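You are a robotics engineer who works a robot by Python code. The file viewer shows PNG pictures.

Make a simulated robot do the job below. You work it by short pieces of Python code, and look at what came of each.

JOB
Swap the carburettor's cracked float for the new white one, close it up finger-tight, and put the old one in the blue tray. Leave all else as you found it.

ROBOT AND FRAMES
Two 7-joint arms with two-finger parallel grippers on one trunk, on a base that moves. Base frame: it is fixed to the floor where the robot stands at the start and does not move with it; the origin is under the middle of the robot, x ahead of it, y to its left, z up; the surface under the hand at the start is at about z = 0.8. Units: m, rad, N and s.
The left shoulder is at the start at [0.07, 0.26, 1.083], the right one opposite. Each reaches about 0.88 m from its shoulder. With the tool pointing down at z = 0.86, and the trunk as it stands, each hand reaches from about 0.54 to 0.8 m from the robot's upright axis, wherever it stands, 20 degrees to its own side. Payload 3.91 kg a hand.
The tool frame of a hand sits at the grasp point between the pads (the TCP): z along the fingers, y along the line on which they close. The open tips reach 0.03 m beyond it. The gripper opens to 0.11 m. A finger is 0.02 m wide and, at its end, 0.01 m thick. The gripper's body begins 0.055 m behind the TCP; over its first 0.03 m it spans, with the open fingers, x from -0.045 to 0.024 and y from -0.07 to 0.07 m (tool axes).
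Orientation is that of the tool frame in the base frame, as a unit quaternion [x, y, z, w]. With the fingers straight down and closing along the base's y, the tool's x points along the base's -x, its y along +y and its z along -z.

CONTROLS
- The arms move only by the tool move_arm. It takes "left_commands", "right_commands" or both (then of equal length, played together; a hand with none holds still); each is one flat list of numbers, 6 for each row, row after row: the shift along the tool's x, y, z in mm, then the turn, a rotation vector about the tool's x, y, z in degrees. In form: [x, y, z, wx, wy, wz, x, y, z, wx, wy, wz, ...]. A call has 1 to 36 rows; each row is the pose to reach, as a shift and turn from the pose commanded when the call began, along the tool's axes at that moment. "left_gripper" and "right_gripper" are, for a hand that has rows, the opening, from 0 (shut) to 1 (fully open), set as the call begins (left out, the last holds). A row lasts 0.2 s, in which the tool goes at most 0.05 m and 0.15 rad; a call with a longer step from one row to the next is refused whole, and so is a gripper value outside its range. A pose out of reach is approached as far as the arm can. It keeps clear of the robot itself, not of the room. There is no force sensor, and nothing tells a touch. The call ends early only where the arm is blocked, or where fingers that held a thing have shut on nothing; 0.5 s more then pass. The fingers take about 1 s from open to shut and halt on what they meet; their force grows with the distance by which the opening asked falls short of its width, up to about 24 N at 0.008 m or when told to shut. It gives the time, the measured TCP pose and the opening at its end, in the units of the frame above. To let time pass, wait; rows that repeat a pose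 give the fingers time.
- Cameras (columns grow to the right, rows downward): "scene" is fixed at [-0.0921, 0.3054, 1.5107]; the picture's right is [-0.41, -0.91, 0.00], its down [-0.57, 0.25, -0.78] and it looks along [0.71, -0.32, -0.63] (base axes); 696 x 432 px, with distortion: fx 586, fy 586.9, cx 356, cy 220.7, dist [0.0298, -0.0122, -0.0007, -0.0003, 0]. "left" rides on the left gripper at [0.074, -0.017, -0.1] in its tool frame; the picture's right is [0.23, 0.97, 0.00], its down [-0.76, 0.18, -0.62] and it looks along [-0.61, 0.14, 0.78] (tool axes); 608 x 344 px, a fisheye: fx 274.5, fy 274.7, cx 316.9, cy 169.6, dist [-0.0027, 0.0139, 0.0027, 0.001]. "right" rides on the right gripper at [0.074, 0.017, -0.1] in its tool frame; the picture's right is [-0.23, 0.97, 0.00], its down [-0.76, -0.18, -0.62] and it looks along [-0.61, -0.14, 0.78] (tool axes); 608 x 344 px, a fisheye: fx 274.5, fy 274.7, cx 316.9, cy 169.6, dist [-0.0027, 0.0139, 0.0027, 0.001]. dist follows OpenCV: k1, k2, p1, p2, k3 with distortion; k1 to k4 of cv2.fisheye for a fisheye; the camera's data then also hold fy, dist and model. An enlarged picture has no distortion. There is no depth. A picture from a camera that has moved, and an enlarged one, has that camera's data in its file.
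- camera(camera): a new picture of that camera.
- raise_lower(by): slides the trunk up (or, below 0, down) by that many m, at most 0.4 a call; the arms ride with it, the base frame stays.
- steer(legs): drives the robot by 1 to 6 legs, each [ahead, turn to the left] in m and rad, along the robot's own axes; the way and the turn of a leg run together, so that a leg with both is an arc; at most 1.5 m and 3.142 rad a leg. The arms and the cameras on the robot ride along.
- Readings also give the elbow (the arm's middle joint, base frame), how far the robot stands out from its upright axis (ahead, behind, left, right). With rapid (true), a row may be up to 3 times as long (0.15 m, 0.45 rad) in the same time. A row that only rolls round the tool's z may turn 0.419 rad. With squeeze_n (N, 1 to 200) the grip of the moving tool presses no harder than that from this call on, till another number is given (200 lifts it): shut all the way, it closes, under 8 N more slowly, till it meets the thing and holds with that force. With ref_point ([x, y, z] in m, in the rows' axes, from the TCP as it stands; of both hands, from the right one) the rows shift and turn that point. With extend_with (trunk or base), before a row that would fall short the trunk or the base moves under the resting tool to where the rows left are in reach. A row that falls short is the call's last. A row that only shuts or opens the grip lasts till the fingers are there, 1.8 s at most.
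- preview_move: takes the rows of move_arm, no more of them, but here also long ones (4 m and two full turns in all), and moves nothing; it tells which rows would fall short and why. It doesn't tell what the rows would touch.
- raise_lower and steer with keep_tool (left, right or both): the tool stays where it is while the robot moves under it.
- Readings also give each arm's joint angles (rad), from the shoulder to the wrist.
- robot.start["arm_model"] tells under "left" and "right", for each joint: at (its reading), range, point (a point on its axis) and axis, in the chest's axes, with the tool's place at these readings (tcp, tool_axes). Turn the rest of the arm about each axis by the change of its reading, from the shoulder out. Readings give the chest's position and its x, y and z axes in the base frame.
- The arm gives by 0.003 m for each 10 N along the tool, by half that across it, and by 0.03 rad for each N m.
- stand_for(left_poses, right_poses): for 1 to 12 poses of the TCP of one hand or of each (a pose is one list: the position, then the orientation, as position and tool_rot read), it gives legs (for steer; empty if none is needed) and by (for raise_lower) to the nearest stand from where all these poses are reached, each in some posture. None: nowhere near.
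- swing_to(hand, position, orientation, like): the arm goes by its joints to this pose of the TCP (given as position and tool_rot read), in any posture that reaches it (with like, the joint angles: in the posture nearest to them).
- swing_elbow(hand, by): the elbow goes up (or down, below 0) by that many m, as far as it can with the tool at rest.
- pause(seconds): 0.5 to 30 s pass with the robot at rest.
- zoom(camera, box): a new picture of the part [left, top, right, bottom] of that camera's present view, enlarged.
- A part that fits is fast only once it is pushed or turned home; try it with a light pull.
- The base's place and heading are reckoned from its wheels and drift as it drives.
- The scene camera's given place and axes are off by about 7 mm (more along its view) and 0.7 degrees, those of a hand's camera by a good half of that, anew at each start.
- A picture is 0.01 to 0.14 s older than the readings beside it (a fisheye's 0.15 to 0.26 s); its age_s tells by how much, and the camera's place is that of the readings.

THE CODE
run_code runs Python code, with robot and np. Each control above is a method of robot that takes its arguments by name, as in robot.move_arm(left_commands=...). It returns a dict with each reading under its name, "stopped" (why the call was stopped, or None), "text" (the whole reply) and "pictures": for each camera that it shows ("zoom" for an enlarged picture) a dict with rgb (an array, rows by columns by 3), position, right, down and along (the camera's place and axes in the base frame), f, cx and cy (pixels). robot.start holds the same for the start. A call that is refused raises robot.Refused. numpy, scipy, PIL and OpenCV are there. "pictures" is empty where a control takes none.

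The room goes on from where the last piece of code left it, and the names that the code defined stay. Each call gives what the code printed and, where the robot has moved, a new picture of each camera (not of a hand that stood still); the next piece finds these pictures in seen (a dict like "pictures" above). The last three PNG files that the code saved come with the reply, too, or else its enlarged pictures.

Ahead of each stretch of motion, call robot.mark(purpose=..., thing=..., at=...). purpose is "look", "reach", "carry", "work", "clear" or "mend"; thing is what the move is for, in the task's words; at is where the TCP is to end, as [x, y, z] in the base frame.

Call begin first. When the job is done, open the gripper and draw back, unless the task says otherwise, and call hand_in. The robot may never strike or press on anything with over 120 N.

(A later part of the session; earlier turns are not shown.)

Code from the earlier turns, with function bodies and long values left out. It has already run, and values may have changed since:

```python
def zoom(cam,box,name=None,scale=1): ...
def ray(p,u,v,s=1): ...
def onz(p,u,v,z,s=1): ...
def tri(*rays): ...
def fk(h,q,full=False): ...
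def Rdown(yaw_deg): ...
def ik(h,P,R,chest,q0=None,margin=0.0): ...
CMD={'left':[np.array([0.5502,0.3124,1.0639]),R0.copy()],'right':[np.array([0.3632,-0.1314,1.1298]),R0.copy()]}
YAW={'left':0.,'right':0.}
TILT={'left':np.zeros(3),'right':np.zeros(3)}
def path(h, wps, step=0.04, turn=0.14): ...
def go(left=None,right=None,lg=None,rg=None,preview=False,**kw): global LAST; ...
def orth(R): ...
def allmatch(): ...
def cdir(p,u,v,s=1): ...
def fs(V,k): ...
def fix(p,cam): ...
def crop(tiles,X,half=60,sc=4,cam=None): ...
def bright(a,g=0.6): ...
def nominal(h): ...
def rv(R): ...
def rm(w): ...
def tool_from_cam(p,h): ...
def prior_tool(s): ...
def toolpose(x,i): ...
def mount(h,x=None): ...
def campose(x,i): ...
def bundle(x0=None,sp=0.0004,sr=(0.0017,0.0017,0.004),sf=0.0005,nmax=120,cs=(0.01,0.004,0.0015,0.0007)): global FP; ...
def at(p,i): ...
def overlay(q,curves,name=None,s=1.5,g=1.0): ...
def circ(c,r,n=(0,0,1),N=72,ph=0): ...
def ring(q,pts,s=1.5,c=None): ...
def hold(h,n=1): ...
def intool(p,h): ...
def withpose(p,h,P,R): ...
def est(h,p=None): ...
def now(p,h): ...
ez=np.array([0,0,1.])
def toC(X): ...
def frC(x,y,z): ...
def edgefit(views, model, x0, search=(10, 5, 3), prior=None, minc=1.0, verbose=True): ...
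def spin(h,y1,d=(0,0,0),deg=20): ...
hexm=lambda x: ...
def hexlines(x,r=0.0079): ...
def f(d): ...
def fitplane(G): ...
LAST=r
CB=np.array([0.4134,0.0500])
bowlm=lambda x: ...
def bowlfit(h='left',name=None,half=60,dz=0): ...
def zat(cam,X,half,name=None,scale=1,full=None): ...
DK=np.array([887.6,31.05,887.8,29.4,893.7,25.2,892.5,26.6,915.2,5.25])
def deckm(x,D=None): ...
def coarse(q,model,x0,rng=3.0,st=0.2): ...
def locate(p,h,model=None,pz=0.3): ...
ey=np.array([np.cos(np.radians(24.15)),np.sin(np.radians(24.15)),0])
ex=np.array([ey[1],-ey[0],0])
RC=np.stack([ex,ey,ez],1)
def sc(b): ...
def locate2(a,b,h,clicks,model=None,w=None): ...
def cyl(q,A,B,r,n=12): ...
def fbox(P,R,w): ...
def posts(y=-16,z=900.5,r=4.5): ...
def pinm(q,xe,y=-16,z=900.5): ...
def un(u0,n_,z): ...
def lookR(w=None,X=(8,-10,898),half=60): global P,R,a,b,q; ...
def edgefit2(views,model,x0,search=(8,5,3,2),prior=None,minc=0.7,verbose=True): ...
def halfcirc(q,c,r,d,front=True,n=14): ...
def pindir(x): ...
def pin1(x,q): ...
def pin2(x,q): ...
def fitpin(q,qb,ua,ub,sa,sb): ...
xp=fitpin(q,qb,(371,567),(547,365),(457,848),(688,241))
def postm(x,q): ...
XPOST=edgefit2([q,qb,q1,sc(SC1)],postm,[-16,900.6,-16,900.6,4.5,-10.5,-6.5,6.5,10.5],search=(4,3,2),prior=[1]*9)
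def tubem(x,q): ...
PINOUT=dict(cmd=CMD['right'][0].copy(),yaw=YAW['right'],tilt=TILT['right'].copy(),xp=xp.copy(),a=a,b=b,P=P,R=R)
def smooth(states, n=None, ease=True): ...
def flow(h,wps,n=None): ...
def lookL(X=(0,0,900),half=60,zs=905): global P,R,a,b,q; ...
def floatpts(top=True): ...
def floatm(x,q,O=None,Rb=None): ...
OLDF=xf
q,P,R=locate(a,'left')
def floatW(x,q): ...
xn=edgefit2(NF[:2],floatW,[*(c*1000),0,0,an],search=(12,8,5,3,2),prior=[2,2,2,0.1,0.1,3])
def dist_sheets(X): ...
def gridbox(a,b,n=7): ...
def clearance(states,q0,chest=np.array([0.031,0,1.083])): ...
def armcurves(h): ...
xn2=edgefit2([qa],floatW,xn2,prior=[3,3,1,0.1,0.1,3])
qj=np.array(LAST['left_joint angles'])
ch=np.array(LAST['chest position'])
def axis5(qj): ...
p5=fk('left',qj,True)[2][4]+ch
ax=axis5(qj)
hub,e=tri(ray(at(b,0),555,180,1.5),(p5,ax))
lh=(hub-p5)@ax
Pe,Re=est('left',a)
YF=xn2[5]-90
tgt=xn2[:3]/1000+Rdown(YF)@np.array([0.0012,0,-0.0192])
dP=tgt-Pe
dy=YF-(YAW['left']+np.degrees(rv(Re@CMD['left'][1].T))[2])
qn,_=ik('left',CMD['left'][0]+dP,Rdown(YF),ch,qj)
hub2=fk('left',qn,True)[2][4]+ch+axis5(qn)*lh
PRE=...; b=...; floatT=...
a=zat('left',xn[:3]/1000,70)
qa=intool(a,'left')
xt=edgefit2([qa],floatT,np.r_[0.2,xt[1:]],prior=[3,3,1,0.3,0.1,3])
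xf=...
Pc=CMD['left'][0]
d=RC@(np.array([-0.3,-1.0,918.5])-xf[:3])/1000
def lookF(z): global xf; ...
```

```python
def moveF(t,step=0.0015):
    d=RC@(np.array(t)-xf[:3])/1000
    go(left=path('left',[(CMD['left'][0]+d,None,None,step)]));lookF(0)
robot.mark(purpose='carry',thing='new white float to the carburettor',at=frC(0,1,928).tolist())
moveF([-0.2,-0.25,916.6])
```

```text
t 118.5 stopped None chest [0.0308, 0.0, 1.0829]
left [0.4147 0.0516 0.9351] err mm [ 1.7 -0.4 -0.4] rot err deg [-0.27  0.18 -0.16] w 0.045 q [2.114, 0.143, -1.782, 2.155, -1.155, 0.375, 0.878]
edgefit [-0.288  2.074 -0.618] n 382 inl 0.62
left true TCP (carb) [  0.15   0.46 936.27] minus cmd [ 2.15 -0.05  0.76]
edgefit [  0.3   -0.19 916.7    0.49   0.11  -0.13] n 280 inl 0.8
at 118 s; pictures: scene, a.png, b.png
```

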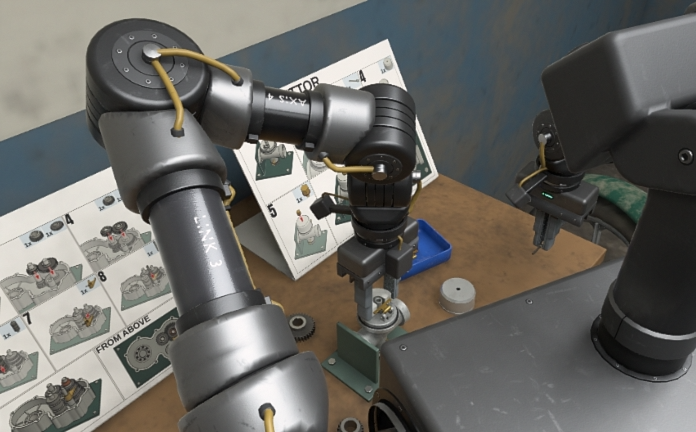

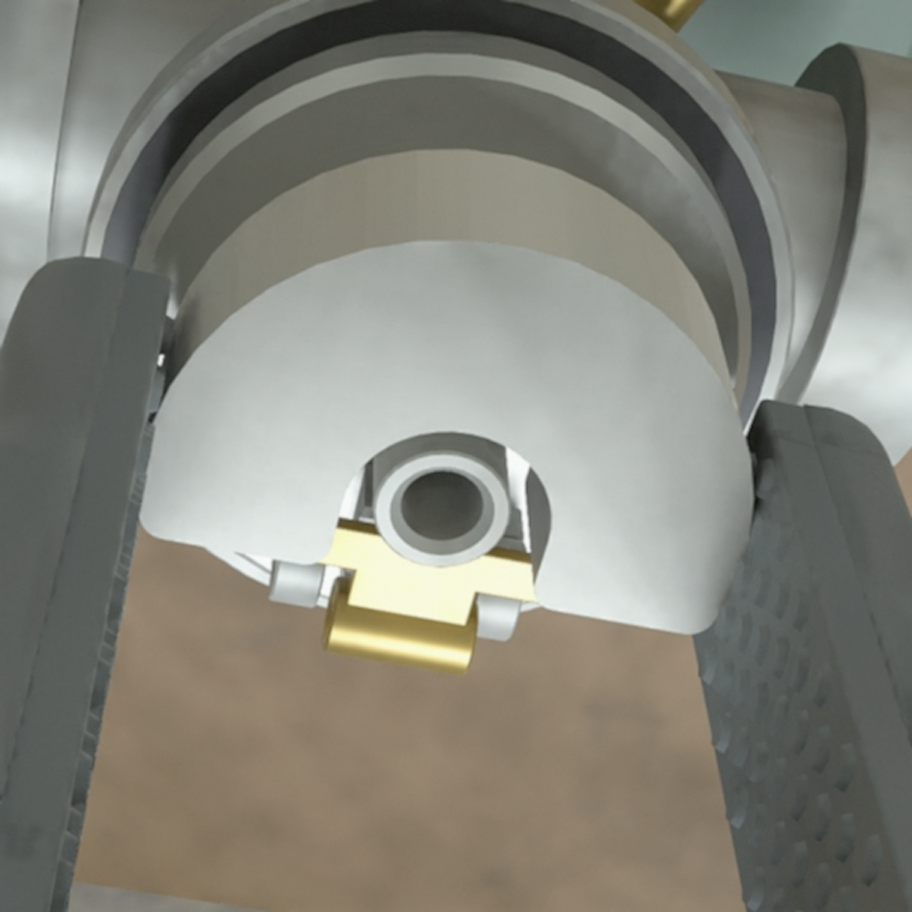

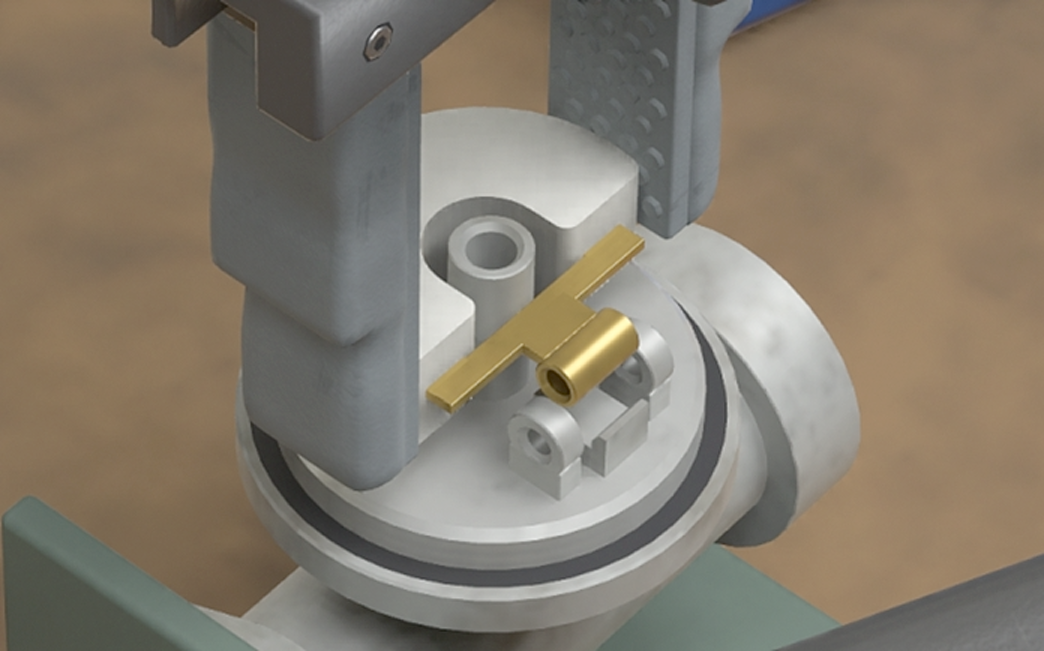

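```python
Pc=CMD['left'][0]-ex*0.0005
go(left=path('left',[(Pc,),(Pc-ez*0.0035,None,None,0.001)]));lookF(0)
```

```text
t 119.7 stopped None chest [0.0308, -0.0002, 1.083]
left [0.4149 0.052  0.9337] err mm [ 2.1 -0.5  1.7] rot err deg [-0.25  0.06 -0.05] w 0.0451 q [2.108, 0.143, -1.784, 2.155, -1.155, 0.37, 0.88]
edgefit [-0.297  1.102 -1.529] n 369 inl 0.63
left true TCP (carb) [ -0.86   0.92 934.62] minus cmd [1.64 0.41 2.6 ]
edgefit [ -0.69   0.55 915.24  -1.8    0.6   -0.37] n 340 inl 0.83
at 120 s; pictures: scene, a.png, b.png
```

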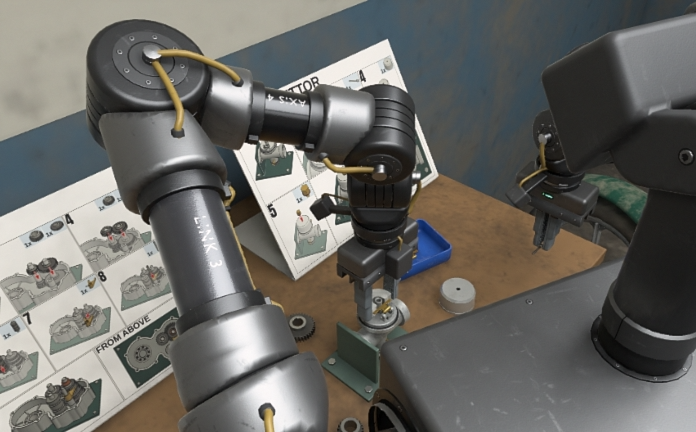

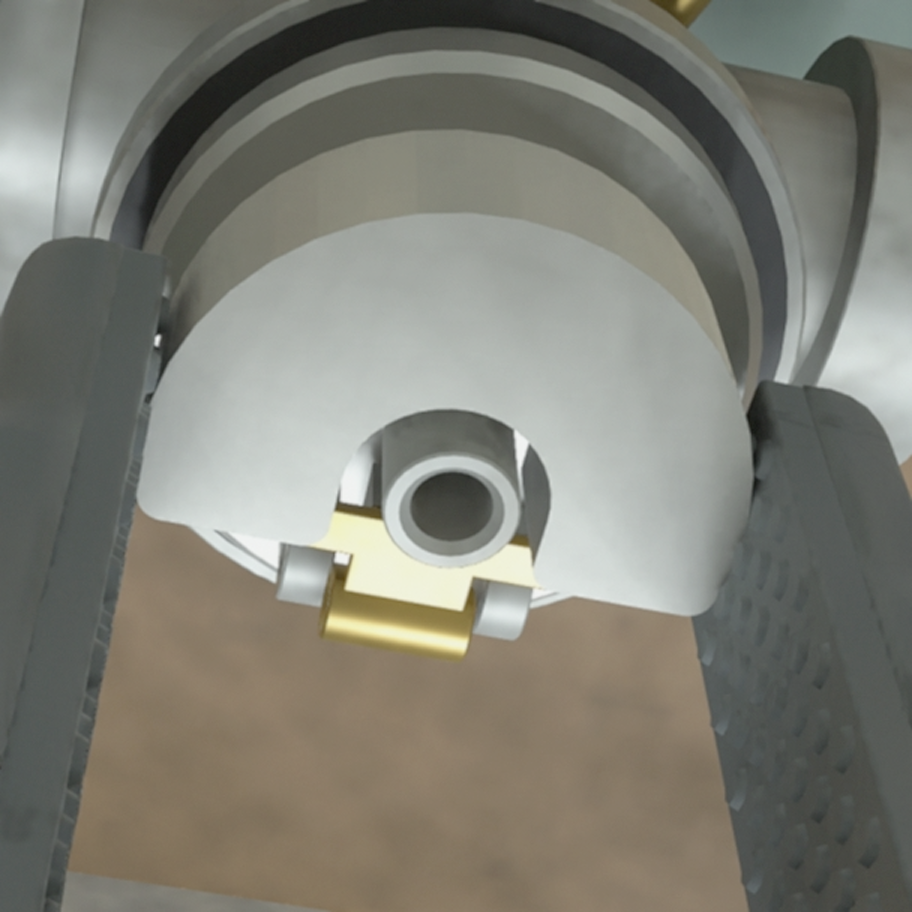

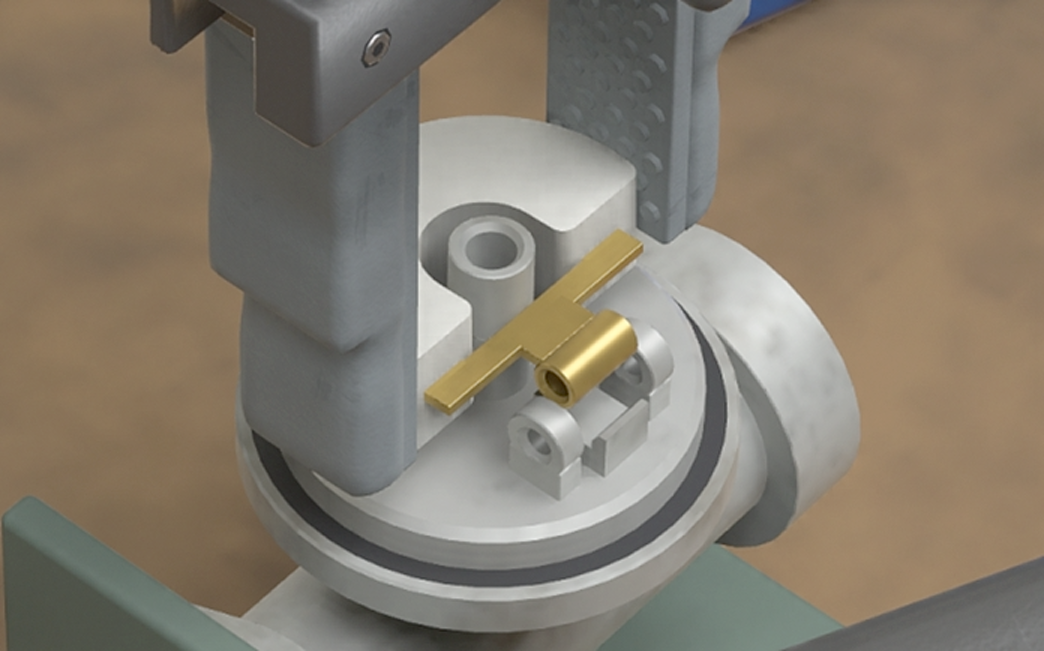

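```python
Pc=CMD['left'][0]
robot.mark(purpose='mend',thing='new white float, its tube caught on a lug',at=(Pc+ez*0.0017+ex*0.0007).tolist())
go(left=path('left',[(Pc+ez*0.0017,),(Pc+ez*0.0017+ex*0.0006-ey*0.0004,)]));lookF(0)
```

```text
t 121.0 stopped None chest [0.0308, -0.0001, 1.0829]
left [0.4149 0.0501 0.932 ] err mm [ 2.2 -1.7 -1.7] rot err deg [-0.05  0.22 -0.16] w 0.0451 q [2.108, 0.14, -1.782, 2.152, -1.157, 0.372, 0.88]
edgefit [ 0.255  0.76  -1.13 ] n 380 inl 0.6
left true TCP (carb) [ -0.13   0.12 934.29] minus cmd [1.78 0.01 0.57]
edgefit [  0.08  -0.25 914.55  -3.67   0.67  -0.62] n 339 inl 0.77
at 121 s; pictures: scene, a.png, b.png
```

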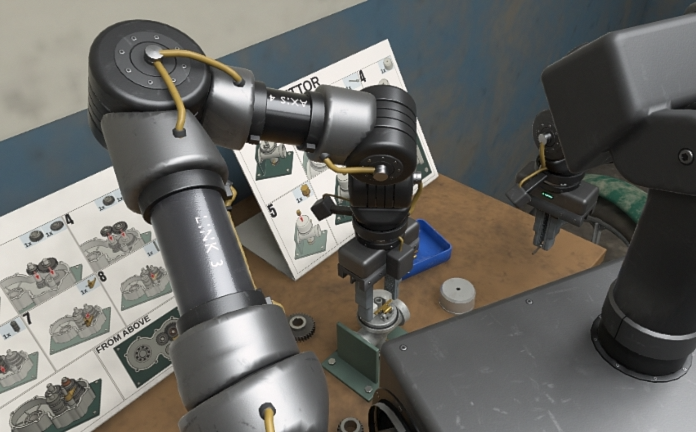

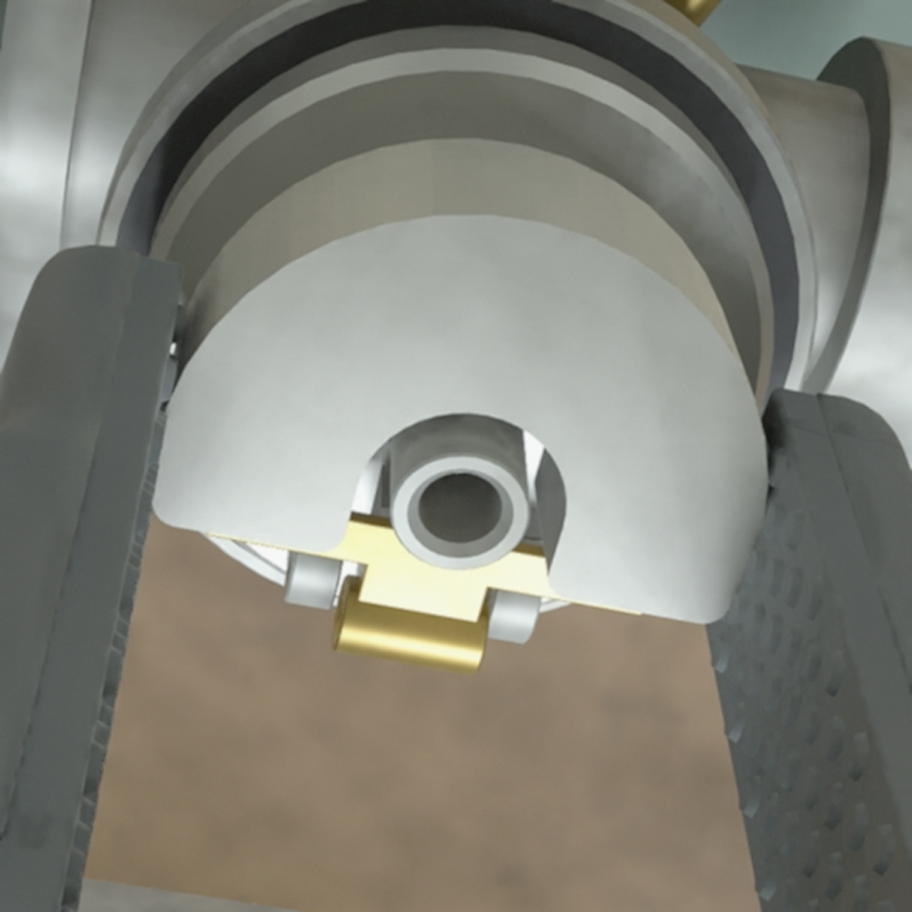

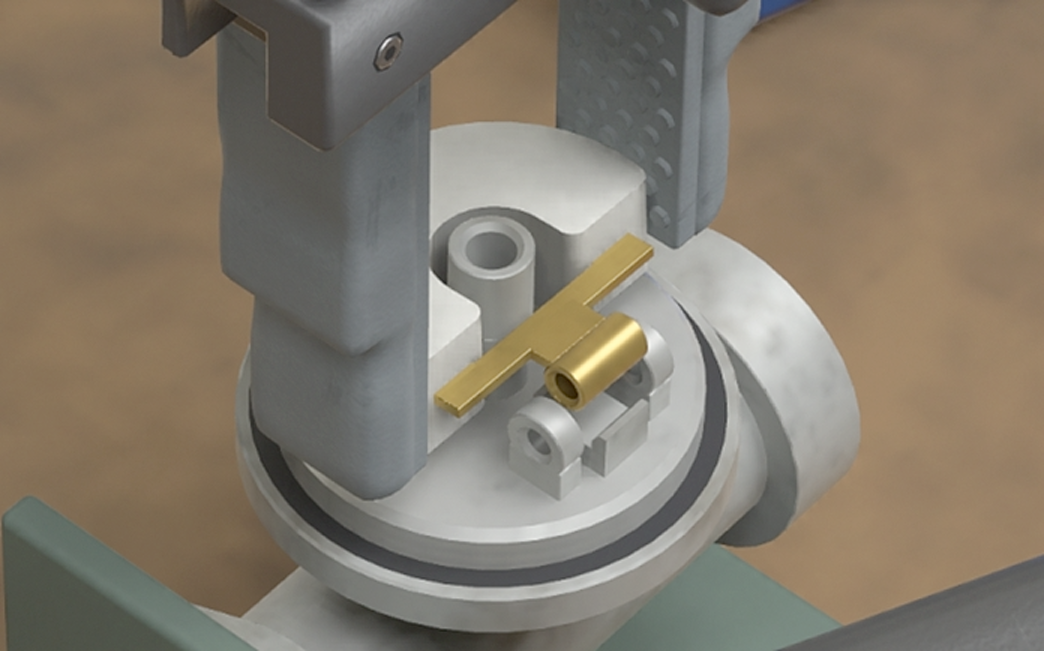

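```python
def tubeC(x): return x[:3]+rm(np.radians(x[3:6]))@np.array([0,-16,-8.])
def moveTube(t,n,level=1.0):
    T=tubeC(xf);print('tube',T.round(2));Pc=CMD['left'][0];rel=P-frC(*T);W=[]
    for k in range(1,n+1):
        s=k/n;w=ex*(-xf[3])*level*s
        W.append((Pc+RC@(np.array(t)-T)/1000*s+rm(np.radians(w))@rel-rel,YAW['left'],TILT['left']+w))
    go(left=W);lookF(0);print('tube',tubeC(xf).round(2))
robot.mark(purpose='carry',thing='new white float to the carburettor',at=frC(0,1,928).tolist())
moveTube([-0.2,-16.2,904.2],4)
```

```text
tube [ -0.18 -16.73 907.59]
t 122.2 stopped None chest [0.0306, -0.0006, 1.0829]
left [0.412  0.051  0.9309] err mm [ 0.4 -0.3 -0.4] rot err deg [-0.26  0.22 -0.03] w 0.0451 q [2.122, 0.108, -1.784, 2.187, -1.175, 0.323, 0.93]
edgefit [-0.266  0.988 -0.135] n 373 inl 0.6
left true TCP (carb) [ -0.59  -1.03 931.87] minus cmd [1.34 0.08 0.52]
edgefit [ -1.08  -1.5  913.46  -0.19   0.74  -0.58] n 233 inl 0.65
tube [ -1.34 -17.52 905.52]
at 122 s; pictures: scene, left, a.png, b.png
```

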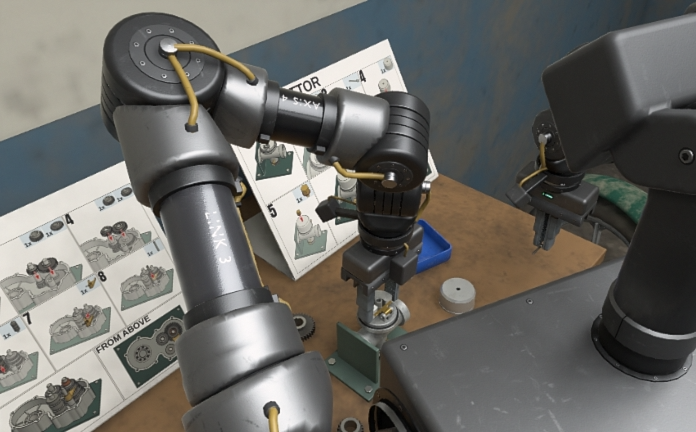

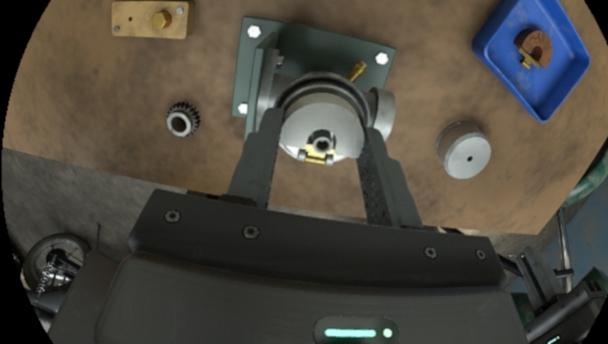

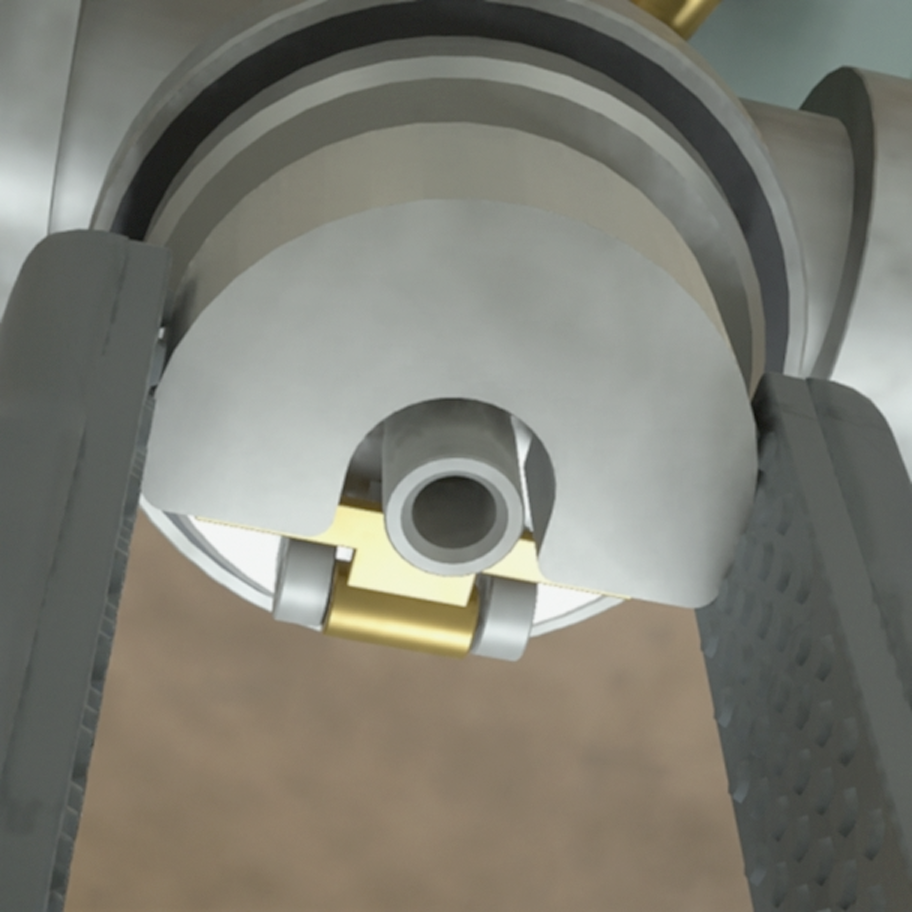

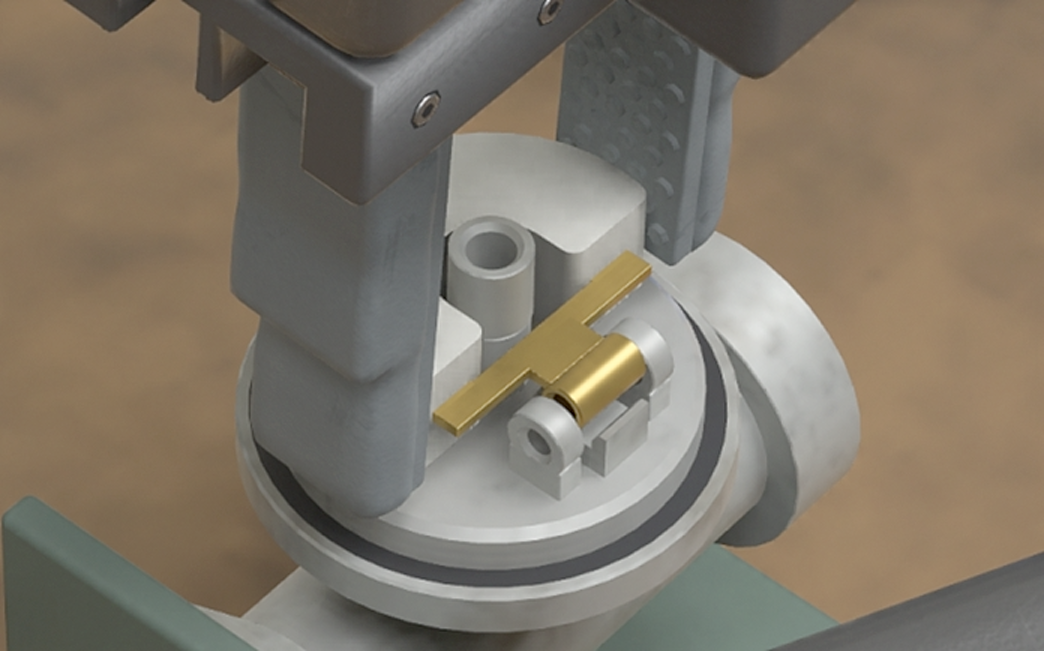

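```python
xf=edgefit2([q,sc(b)],floatm,[-0.3,-0.1,912.2,0,0.5,-0.5],search=(6,4,3,2),prior=[2]*6);print(tubeC(xf))
overlay(q,floatm(xf,q),'a.png',g=0.7);overlay(sc(b),floatm(xf,sc(b)),'b.png',g=0.7);
```

```text
edgefit [ -0.13  -0.37 911.65  -0.15  -0.3   -0.91] n 312 inl 0.71
[ -0.3407 -16.3917 903.6867]
at 122 s; pictures: a.png, b.png
```

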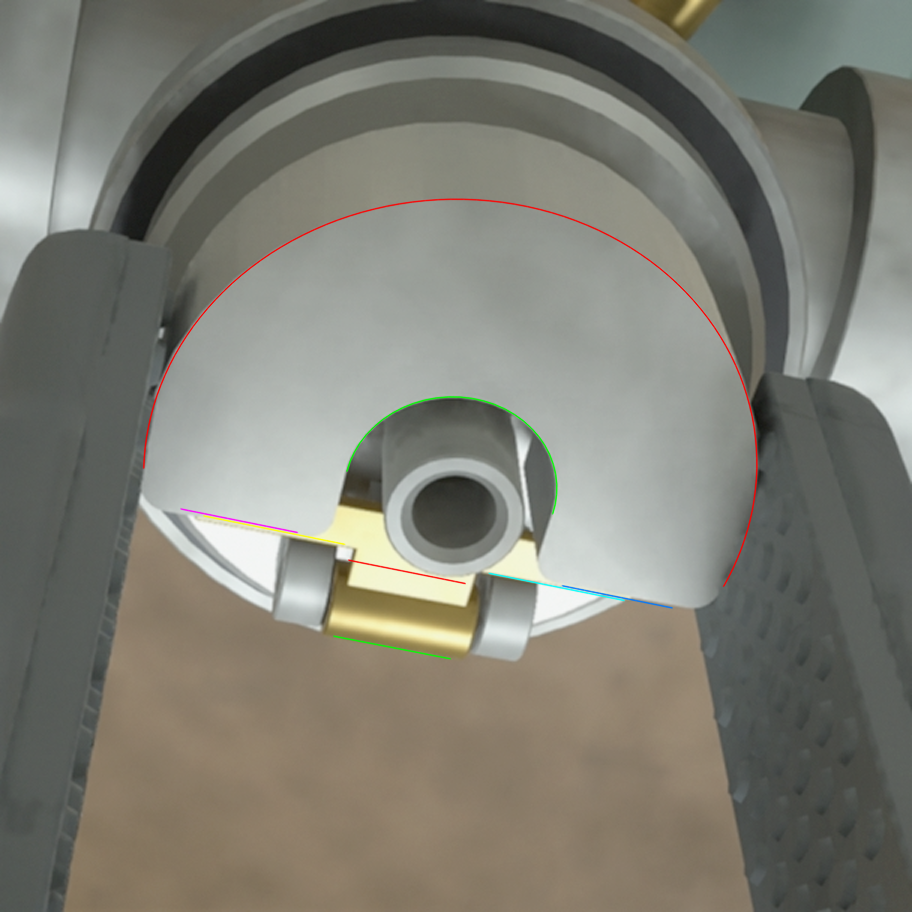

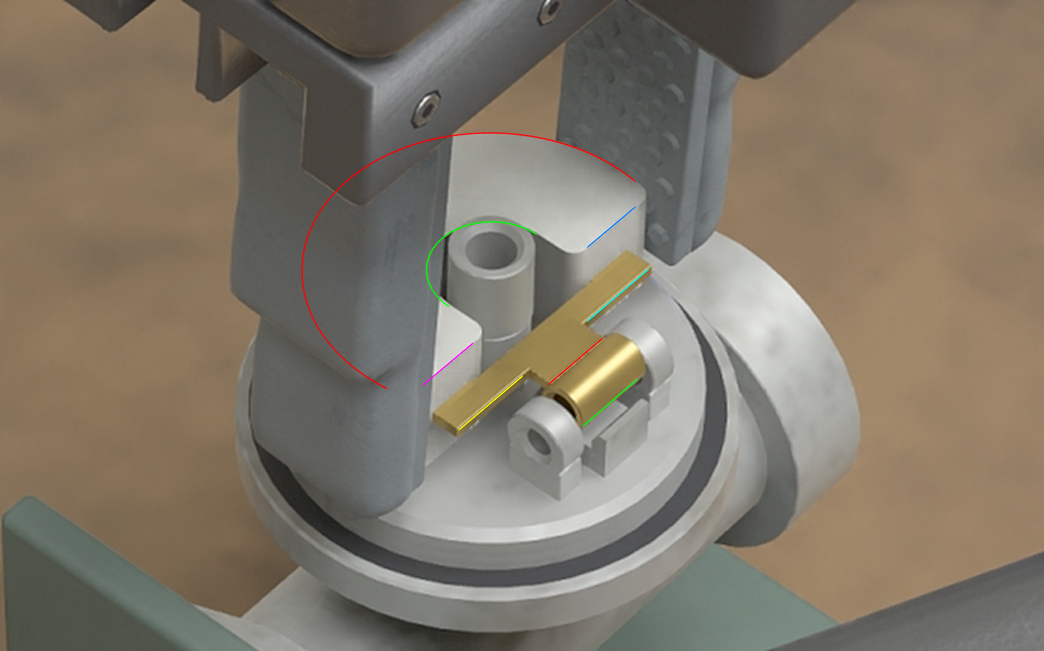

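```python
robot.mark(purpose='carry',thing='new white float to the carburettor',at=frC(0,0,928).tolist())
Pc=CMD['left'][0]
go(left=path('left',[(Pc+RC@np.array([0.1,0.3,-2.9])/1000,YAW['left']+0.7,None,0.001)]))
lookL((0,-3,903),60,905)
xf=edgefit2([q,sc(b)],floatm,[-0.1,-0.1,908.9,0,0,0],search=(8,5,3,2),prior=[2]*6);print(tubeC(xf),tubeC(OLDF))
```

```text
t 123.0 stopped None chest [0.0308, -0.0002, 1.0829]
left [0.4141 0.0508 0.9289] err mm [ 2.2 -0.5  0.5] rot err deg [-0.23  0.23 -0.14] w 0.0451 q [2.115, 0.106, -1.787, 2.185, -1.175, 0.318, 0.937]
edgefit [ 0.606  0.679 -1.236] n 379 inl 0.56
left true TCP (carb) [ -0.67  -1.21 929.95] minus cmd [ 1.16 -0.4   1.51]
edgefit [ -0.42  -0.4  910.14  -0.27   0.71   0.12] n 311 inl 0.71
[ -0.484  -16.4369 902.2111] [  0.2423 -16.0447 900.7344]
at 123 s; pictures: scene, a.png, b.png
```

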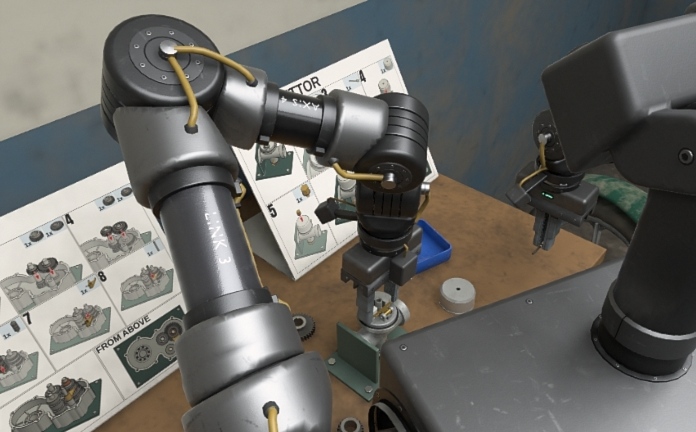

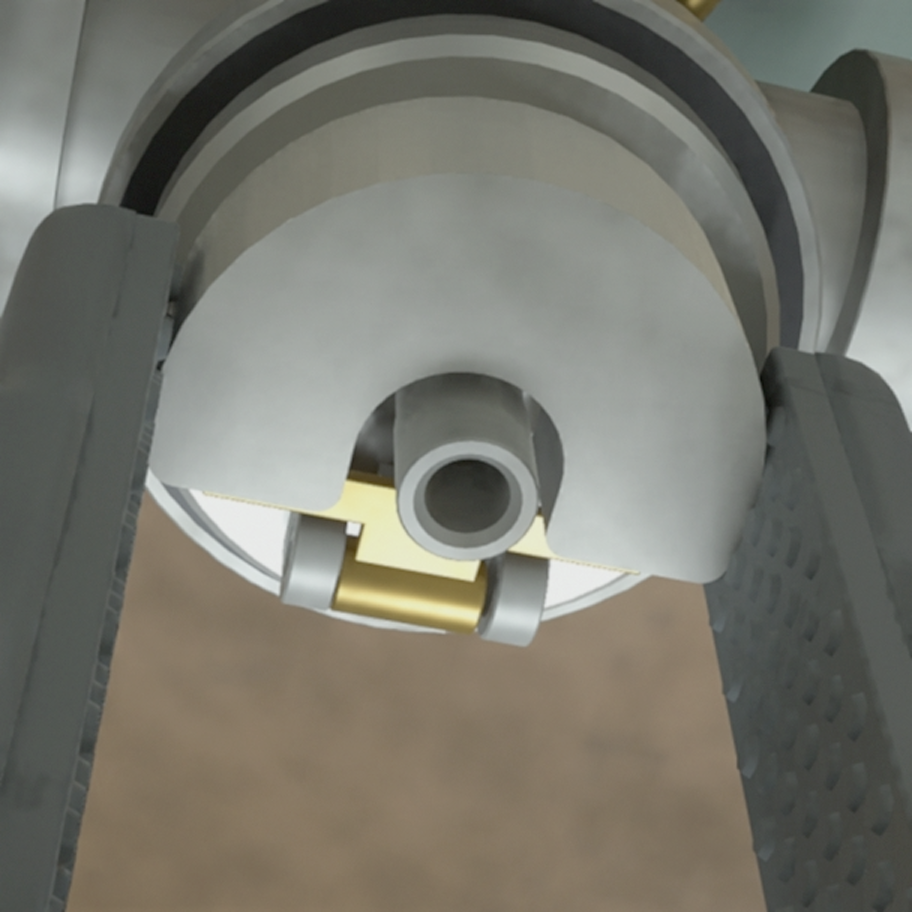

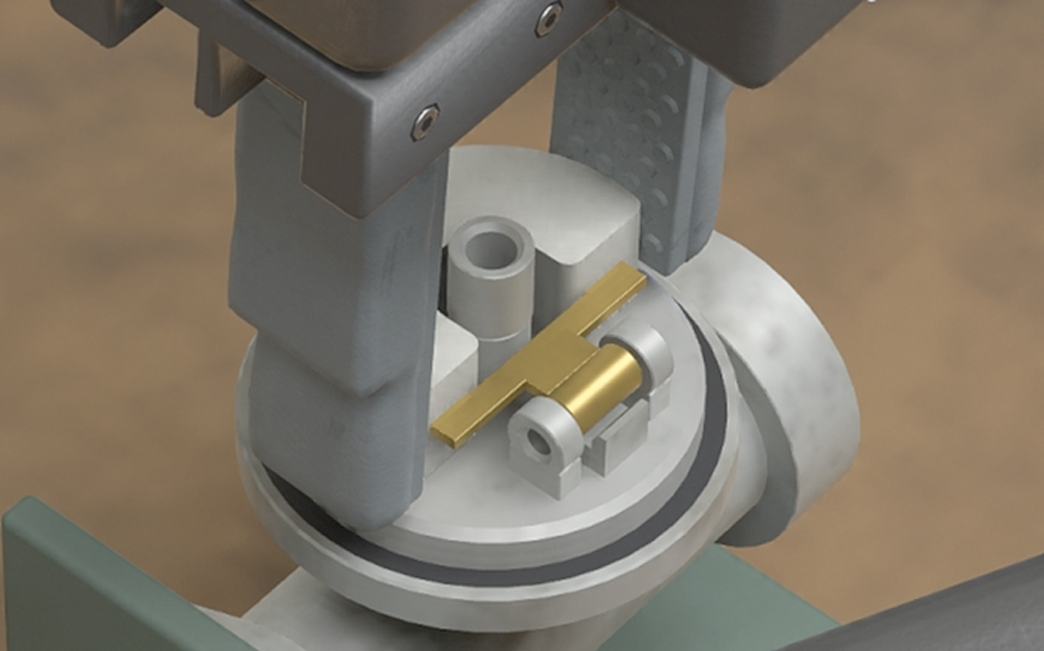

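```python
go(left=path('left',[(CMD['left'][0]+RC@np.array([0.2,0.2,-0.9])/1000,)]))
robot.mark(purpose='clear',thing='new white float',at=frC(0,0,965).tolist())
go(left=hold('left'),lg=0.06)
lookL((0,-3,903),60,905)
xf=edgefit2([q,sc(b)],floatm,[-0.1,-0.1,908.9,0,0,0],search=(8,5,3,2),prior=[2]*6);print(tubeC(xf),tubeC(OLDF))
```

```text
t 123.3 stopped None chest [0.0307, -0.0001, 1.0829]
left [0.4131 0.0515 0.9282] err mm [0.9 0.3 0.7] rot err deg [-0.35  0.2  -0.15] w 0.0451 q [2.114, 0.106, -1.787, 2.185, -1.175, 0.314, 0.937]
t 124.0 stopped None chest [0.0307, -0.0001, 1.0829]
left [0.4137 0.051  0.9265] err mm [ 1.5 -0.2 -1. ] rot err deg [-0.35  0.2  -0.15] w 0.0601 q [2.112, 0.105, -1.789, 2.185, -1.175, 0.312, 0.937]
edgefit [ 0.049  0.897 -0.411] n 457 inl 0.55
left true TCP (carb) [ -0.35  -0.54 927.36] minus cmd [ 1.27  0.07 -0.19]
edgefit [ -0.34   0.01 908.89  -0.36   0.17   0.03] n 324 inl 0.74
[ -0.3556 -16.0407 900.9921] [  0.2423 -16.0447 900.7344]
at 124 s; pictures: scene, left, a.png, b.png
```

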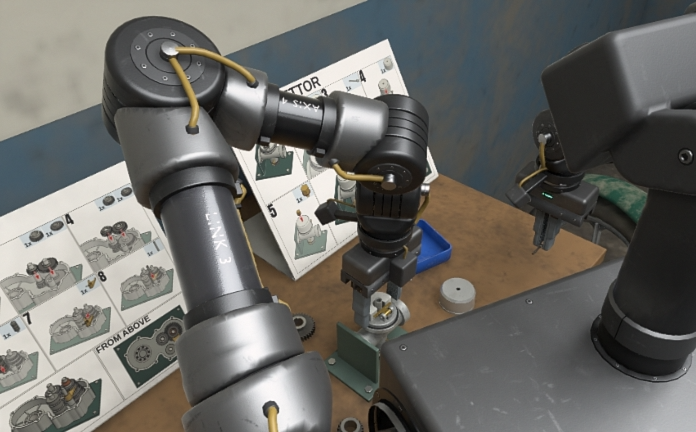

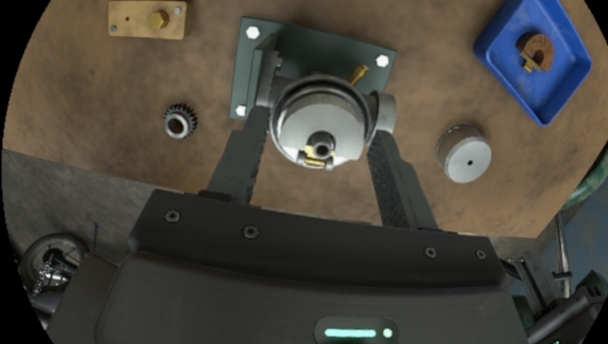

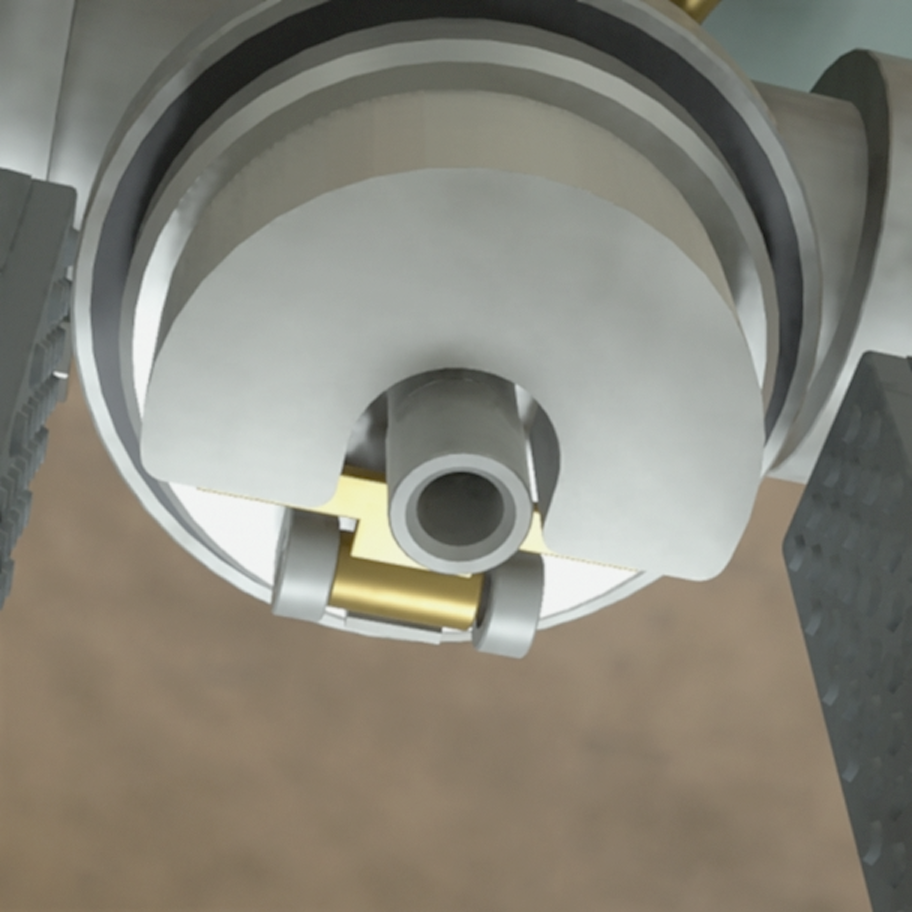

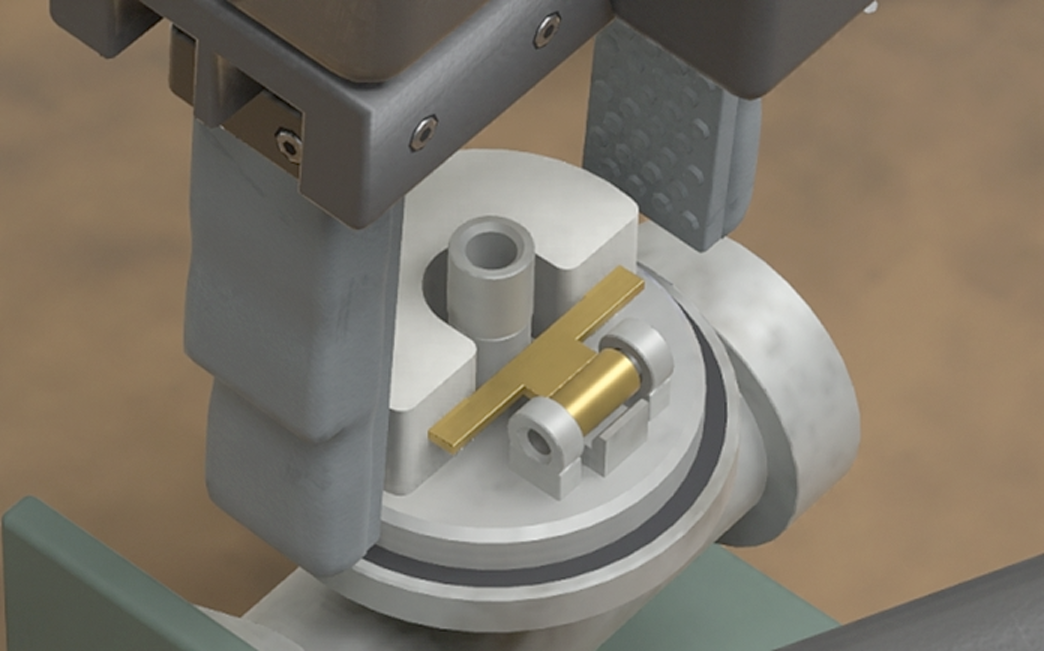

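```python
Ll=flow('left',[(CMD['left'][0]+ez*0.04-ey*0.002,),([0.418,0.13,0.985],-125,[0,0,0]),([0.425,0.24,0.985],-80)],15)
Pp=PINOUT['cmd']+RC@np.array([1.5,0.5,0.3])/1000
Rr=hold('right',4)+flow('right',[([0.435,-0.15,0.935],),(Pp+ex*0.04+ez*0.003,),(Pp+ex*0.003,PINOUT['yaw']-0.5)],11)
Rr+=[(Pp,Rr[-1][1],Rr[-1][2])]
go(left=Ll,right=Rr,preview=True)
robot.mark(purpose='carry',thing="float's hinge pin back to its lugs",at=Pp.tolist())
go(left=Ll,right=Rr)
def lookP(x0):
    global xp
    lookR(X=(14,-8,898),half=66)
    qb=sc(b)
    x0=np.array(x0,float);x0[:3]=toC(P+R@PINOUT['R'].T@(frC(*PINOUT['xp'][:3])-PINOUT['P']))
    xp=edgefit2([q,qb],pin2,x0,search=(8,5,3,2),prior=[.7,1,1,3,3,.02])
    overlay(q,pin2(xp,q),'a.png',g=0.7);overlay(qb,pin2(xp,qb),'b.png',g=0.7)
lookP(PINOUT['xp'])
```

```text
16 rows: every row is in reach
t 127.5 stopped None chest [0.0292, 0.0005, 1.0828]
left [0.4279 0.2396 0.984 ] err mm [ 2.9 -0.4 -1. ] rot err deg [-0.09  0.07 -0.02] w 0.0601 q [2.335, 0.648, -1.962, 2.314, -1.229, 0.503, 1.81]
right [ 0.4207 -0.0008  0.9264] err mm [ 1.1  0.4 -1. ] rot err deg [-0.15  0.02 -0.05] w 0.0052 q [2.128, -0.051, -1.819, 1.998, -1.164, 0.4, -1.504]
edgefit [1.529 1.959 0.085] n 185 inl 0.77
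right true TCP (carb) [ 50.59 -17.15 927.39] minus cmd [ 1.33 -1.84 -0.03]
edgefit [ 18.13 -16.8  897.29  -0.24   5.04  25.31] n 172 inl 0.66
at 128 s; pictures: scene, right, left, a.png, b.png
```

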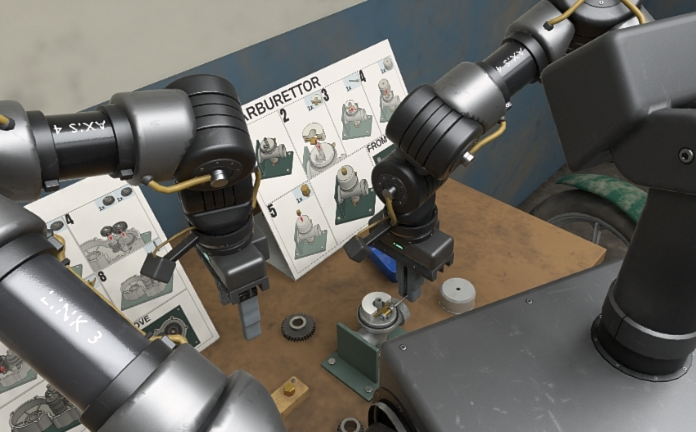

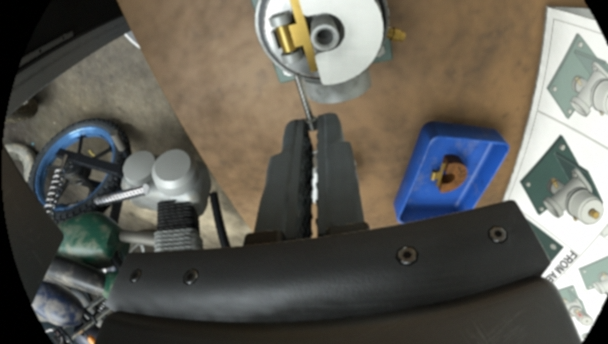

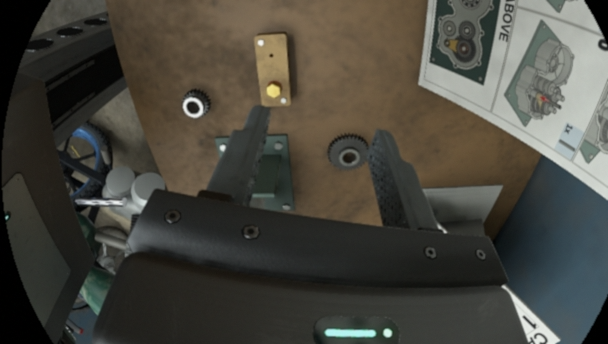

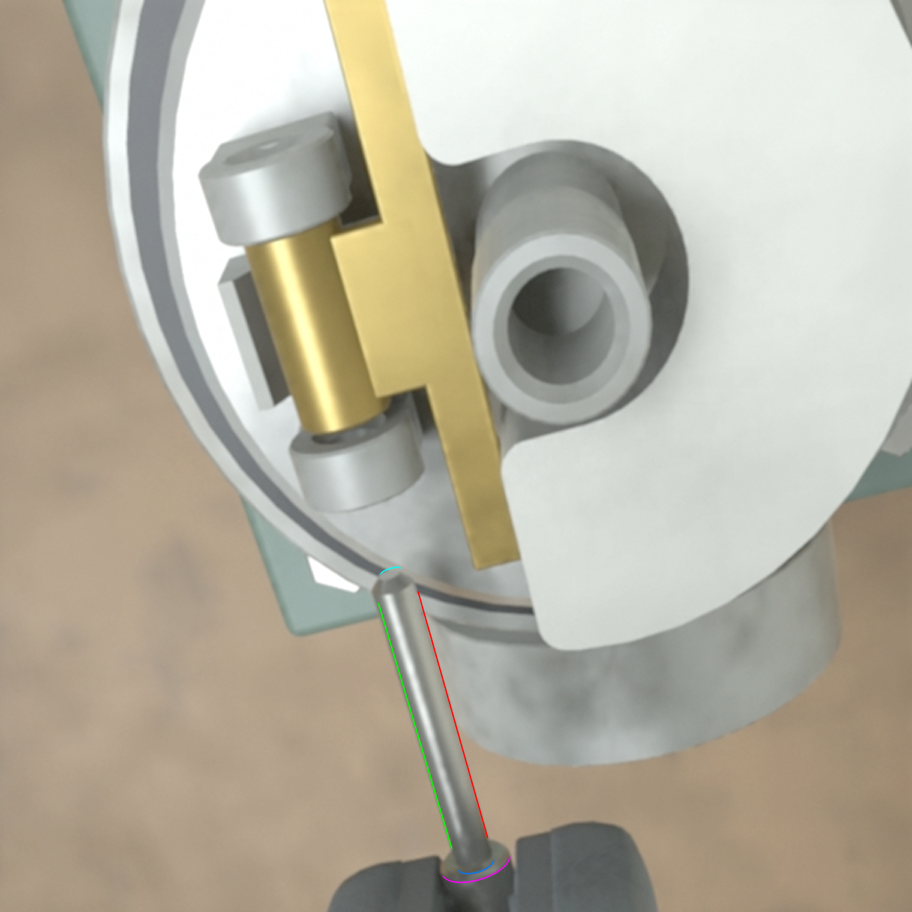

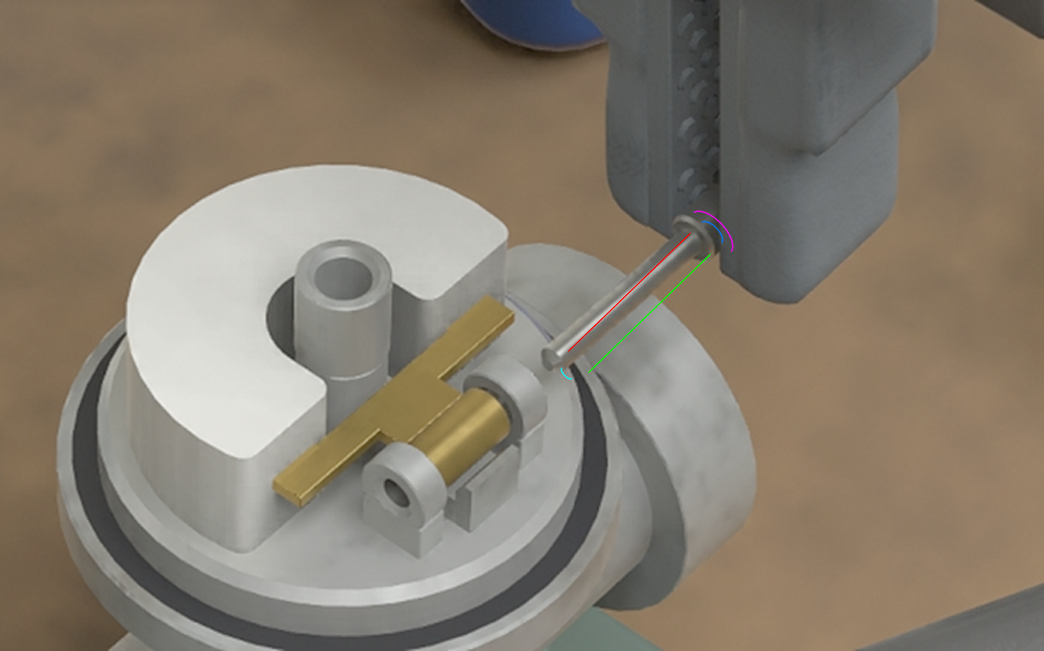

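```python
def locateH(p,h,tower=None):
    P,R=est(h,p);q=withpose(p,h,P,R)
    def model(x):
        d=x[:3]/1000;t=np.radians(np.linspace(200,330,70))
        rings=[np.array([frC(DK[k+1]*np.cos(s),DK[k+1]*np.sin(s),DK[k]) for s in t])+d for k in (0,2)]
        return rings+[circ(np.r_[CB,DK[8]/1000]+d,DK[9]/1000,N=70)]+[c+d for c in postm(XPOST,q)]
    x0=coarse(q,model,[0,0,0],rng=3.5,st=0.12) if tower is None else np.r_[(onz(q,*tower,0.9152,1.5)[:2]-CB)*1000,0]
    x=edgefit([q],model,x0,search=(5,3,2),prior=[2,2,0.3])
    P=P-x/1000;print(h,'true TCP (carb)',toC(P).round(2),'minus cmd',(toC(P)-toC(CMD[h][0])).round(2))
    return withpose(p,h,P,R),P,R
q0,P0_,R0_=locateH(PINOUT['a'],'right')
q,P,R=locateH(a,'right');qb=sc(b)
xp=fitpin(q,qb,(391,570),(549,358),(474,860),(693,235))
overlay(q,pin2(xp,q)+postm(XPOST,q),'a.png',g=0.7);overlay(qb,pin2(xp,qb)+postm(XPOST,qb),'b.png',g=0.7)
PIN_T=R.T@(frC(*xp[:3])-P)
xf=edgefit2([q,qb],floatm,xf,search=(5,3,2),prior=[2]*6);print(tubeC(xf))
```

```text
edgefit [ 2.864 -1.298  0.331] n 193 inl 0.75
right true TCP (carb) [ 47.14 -17.09 927.02] minus cmd [-2.12 -1.78 -0.4 ]
edgefit [1.532 1.95  0.076] n 175 inl 0.78
right true TCP (carb) [ 50.58 -17.15 927.4 ] minus cmd [ 1.32 -1.84 -0.02]
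tip [ 16.4203 -15.9924 900.6683] shoulder [ 41.2986 -16.4666 901.0887]
edgefit [ 16.56 -16.38 900.66  -0.55   0.72  24.89] n 206 inl 0.8
edgefit [ -0.38   0.11 908.81  -0.07  -0.37  -0.33] n 337 inl 0.8
[ -0.4174 -15.9033 900.8263]
at 128 s; pictures: a.png, b.png
```

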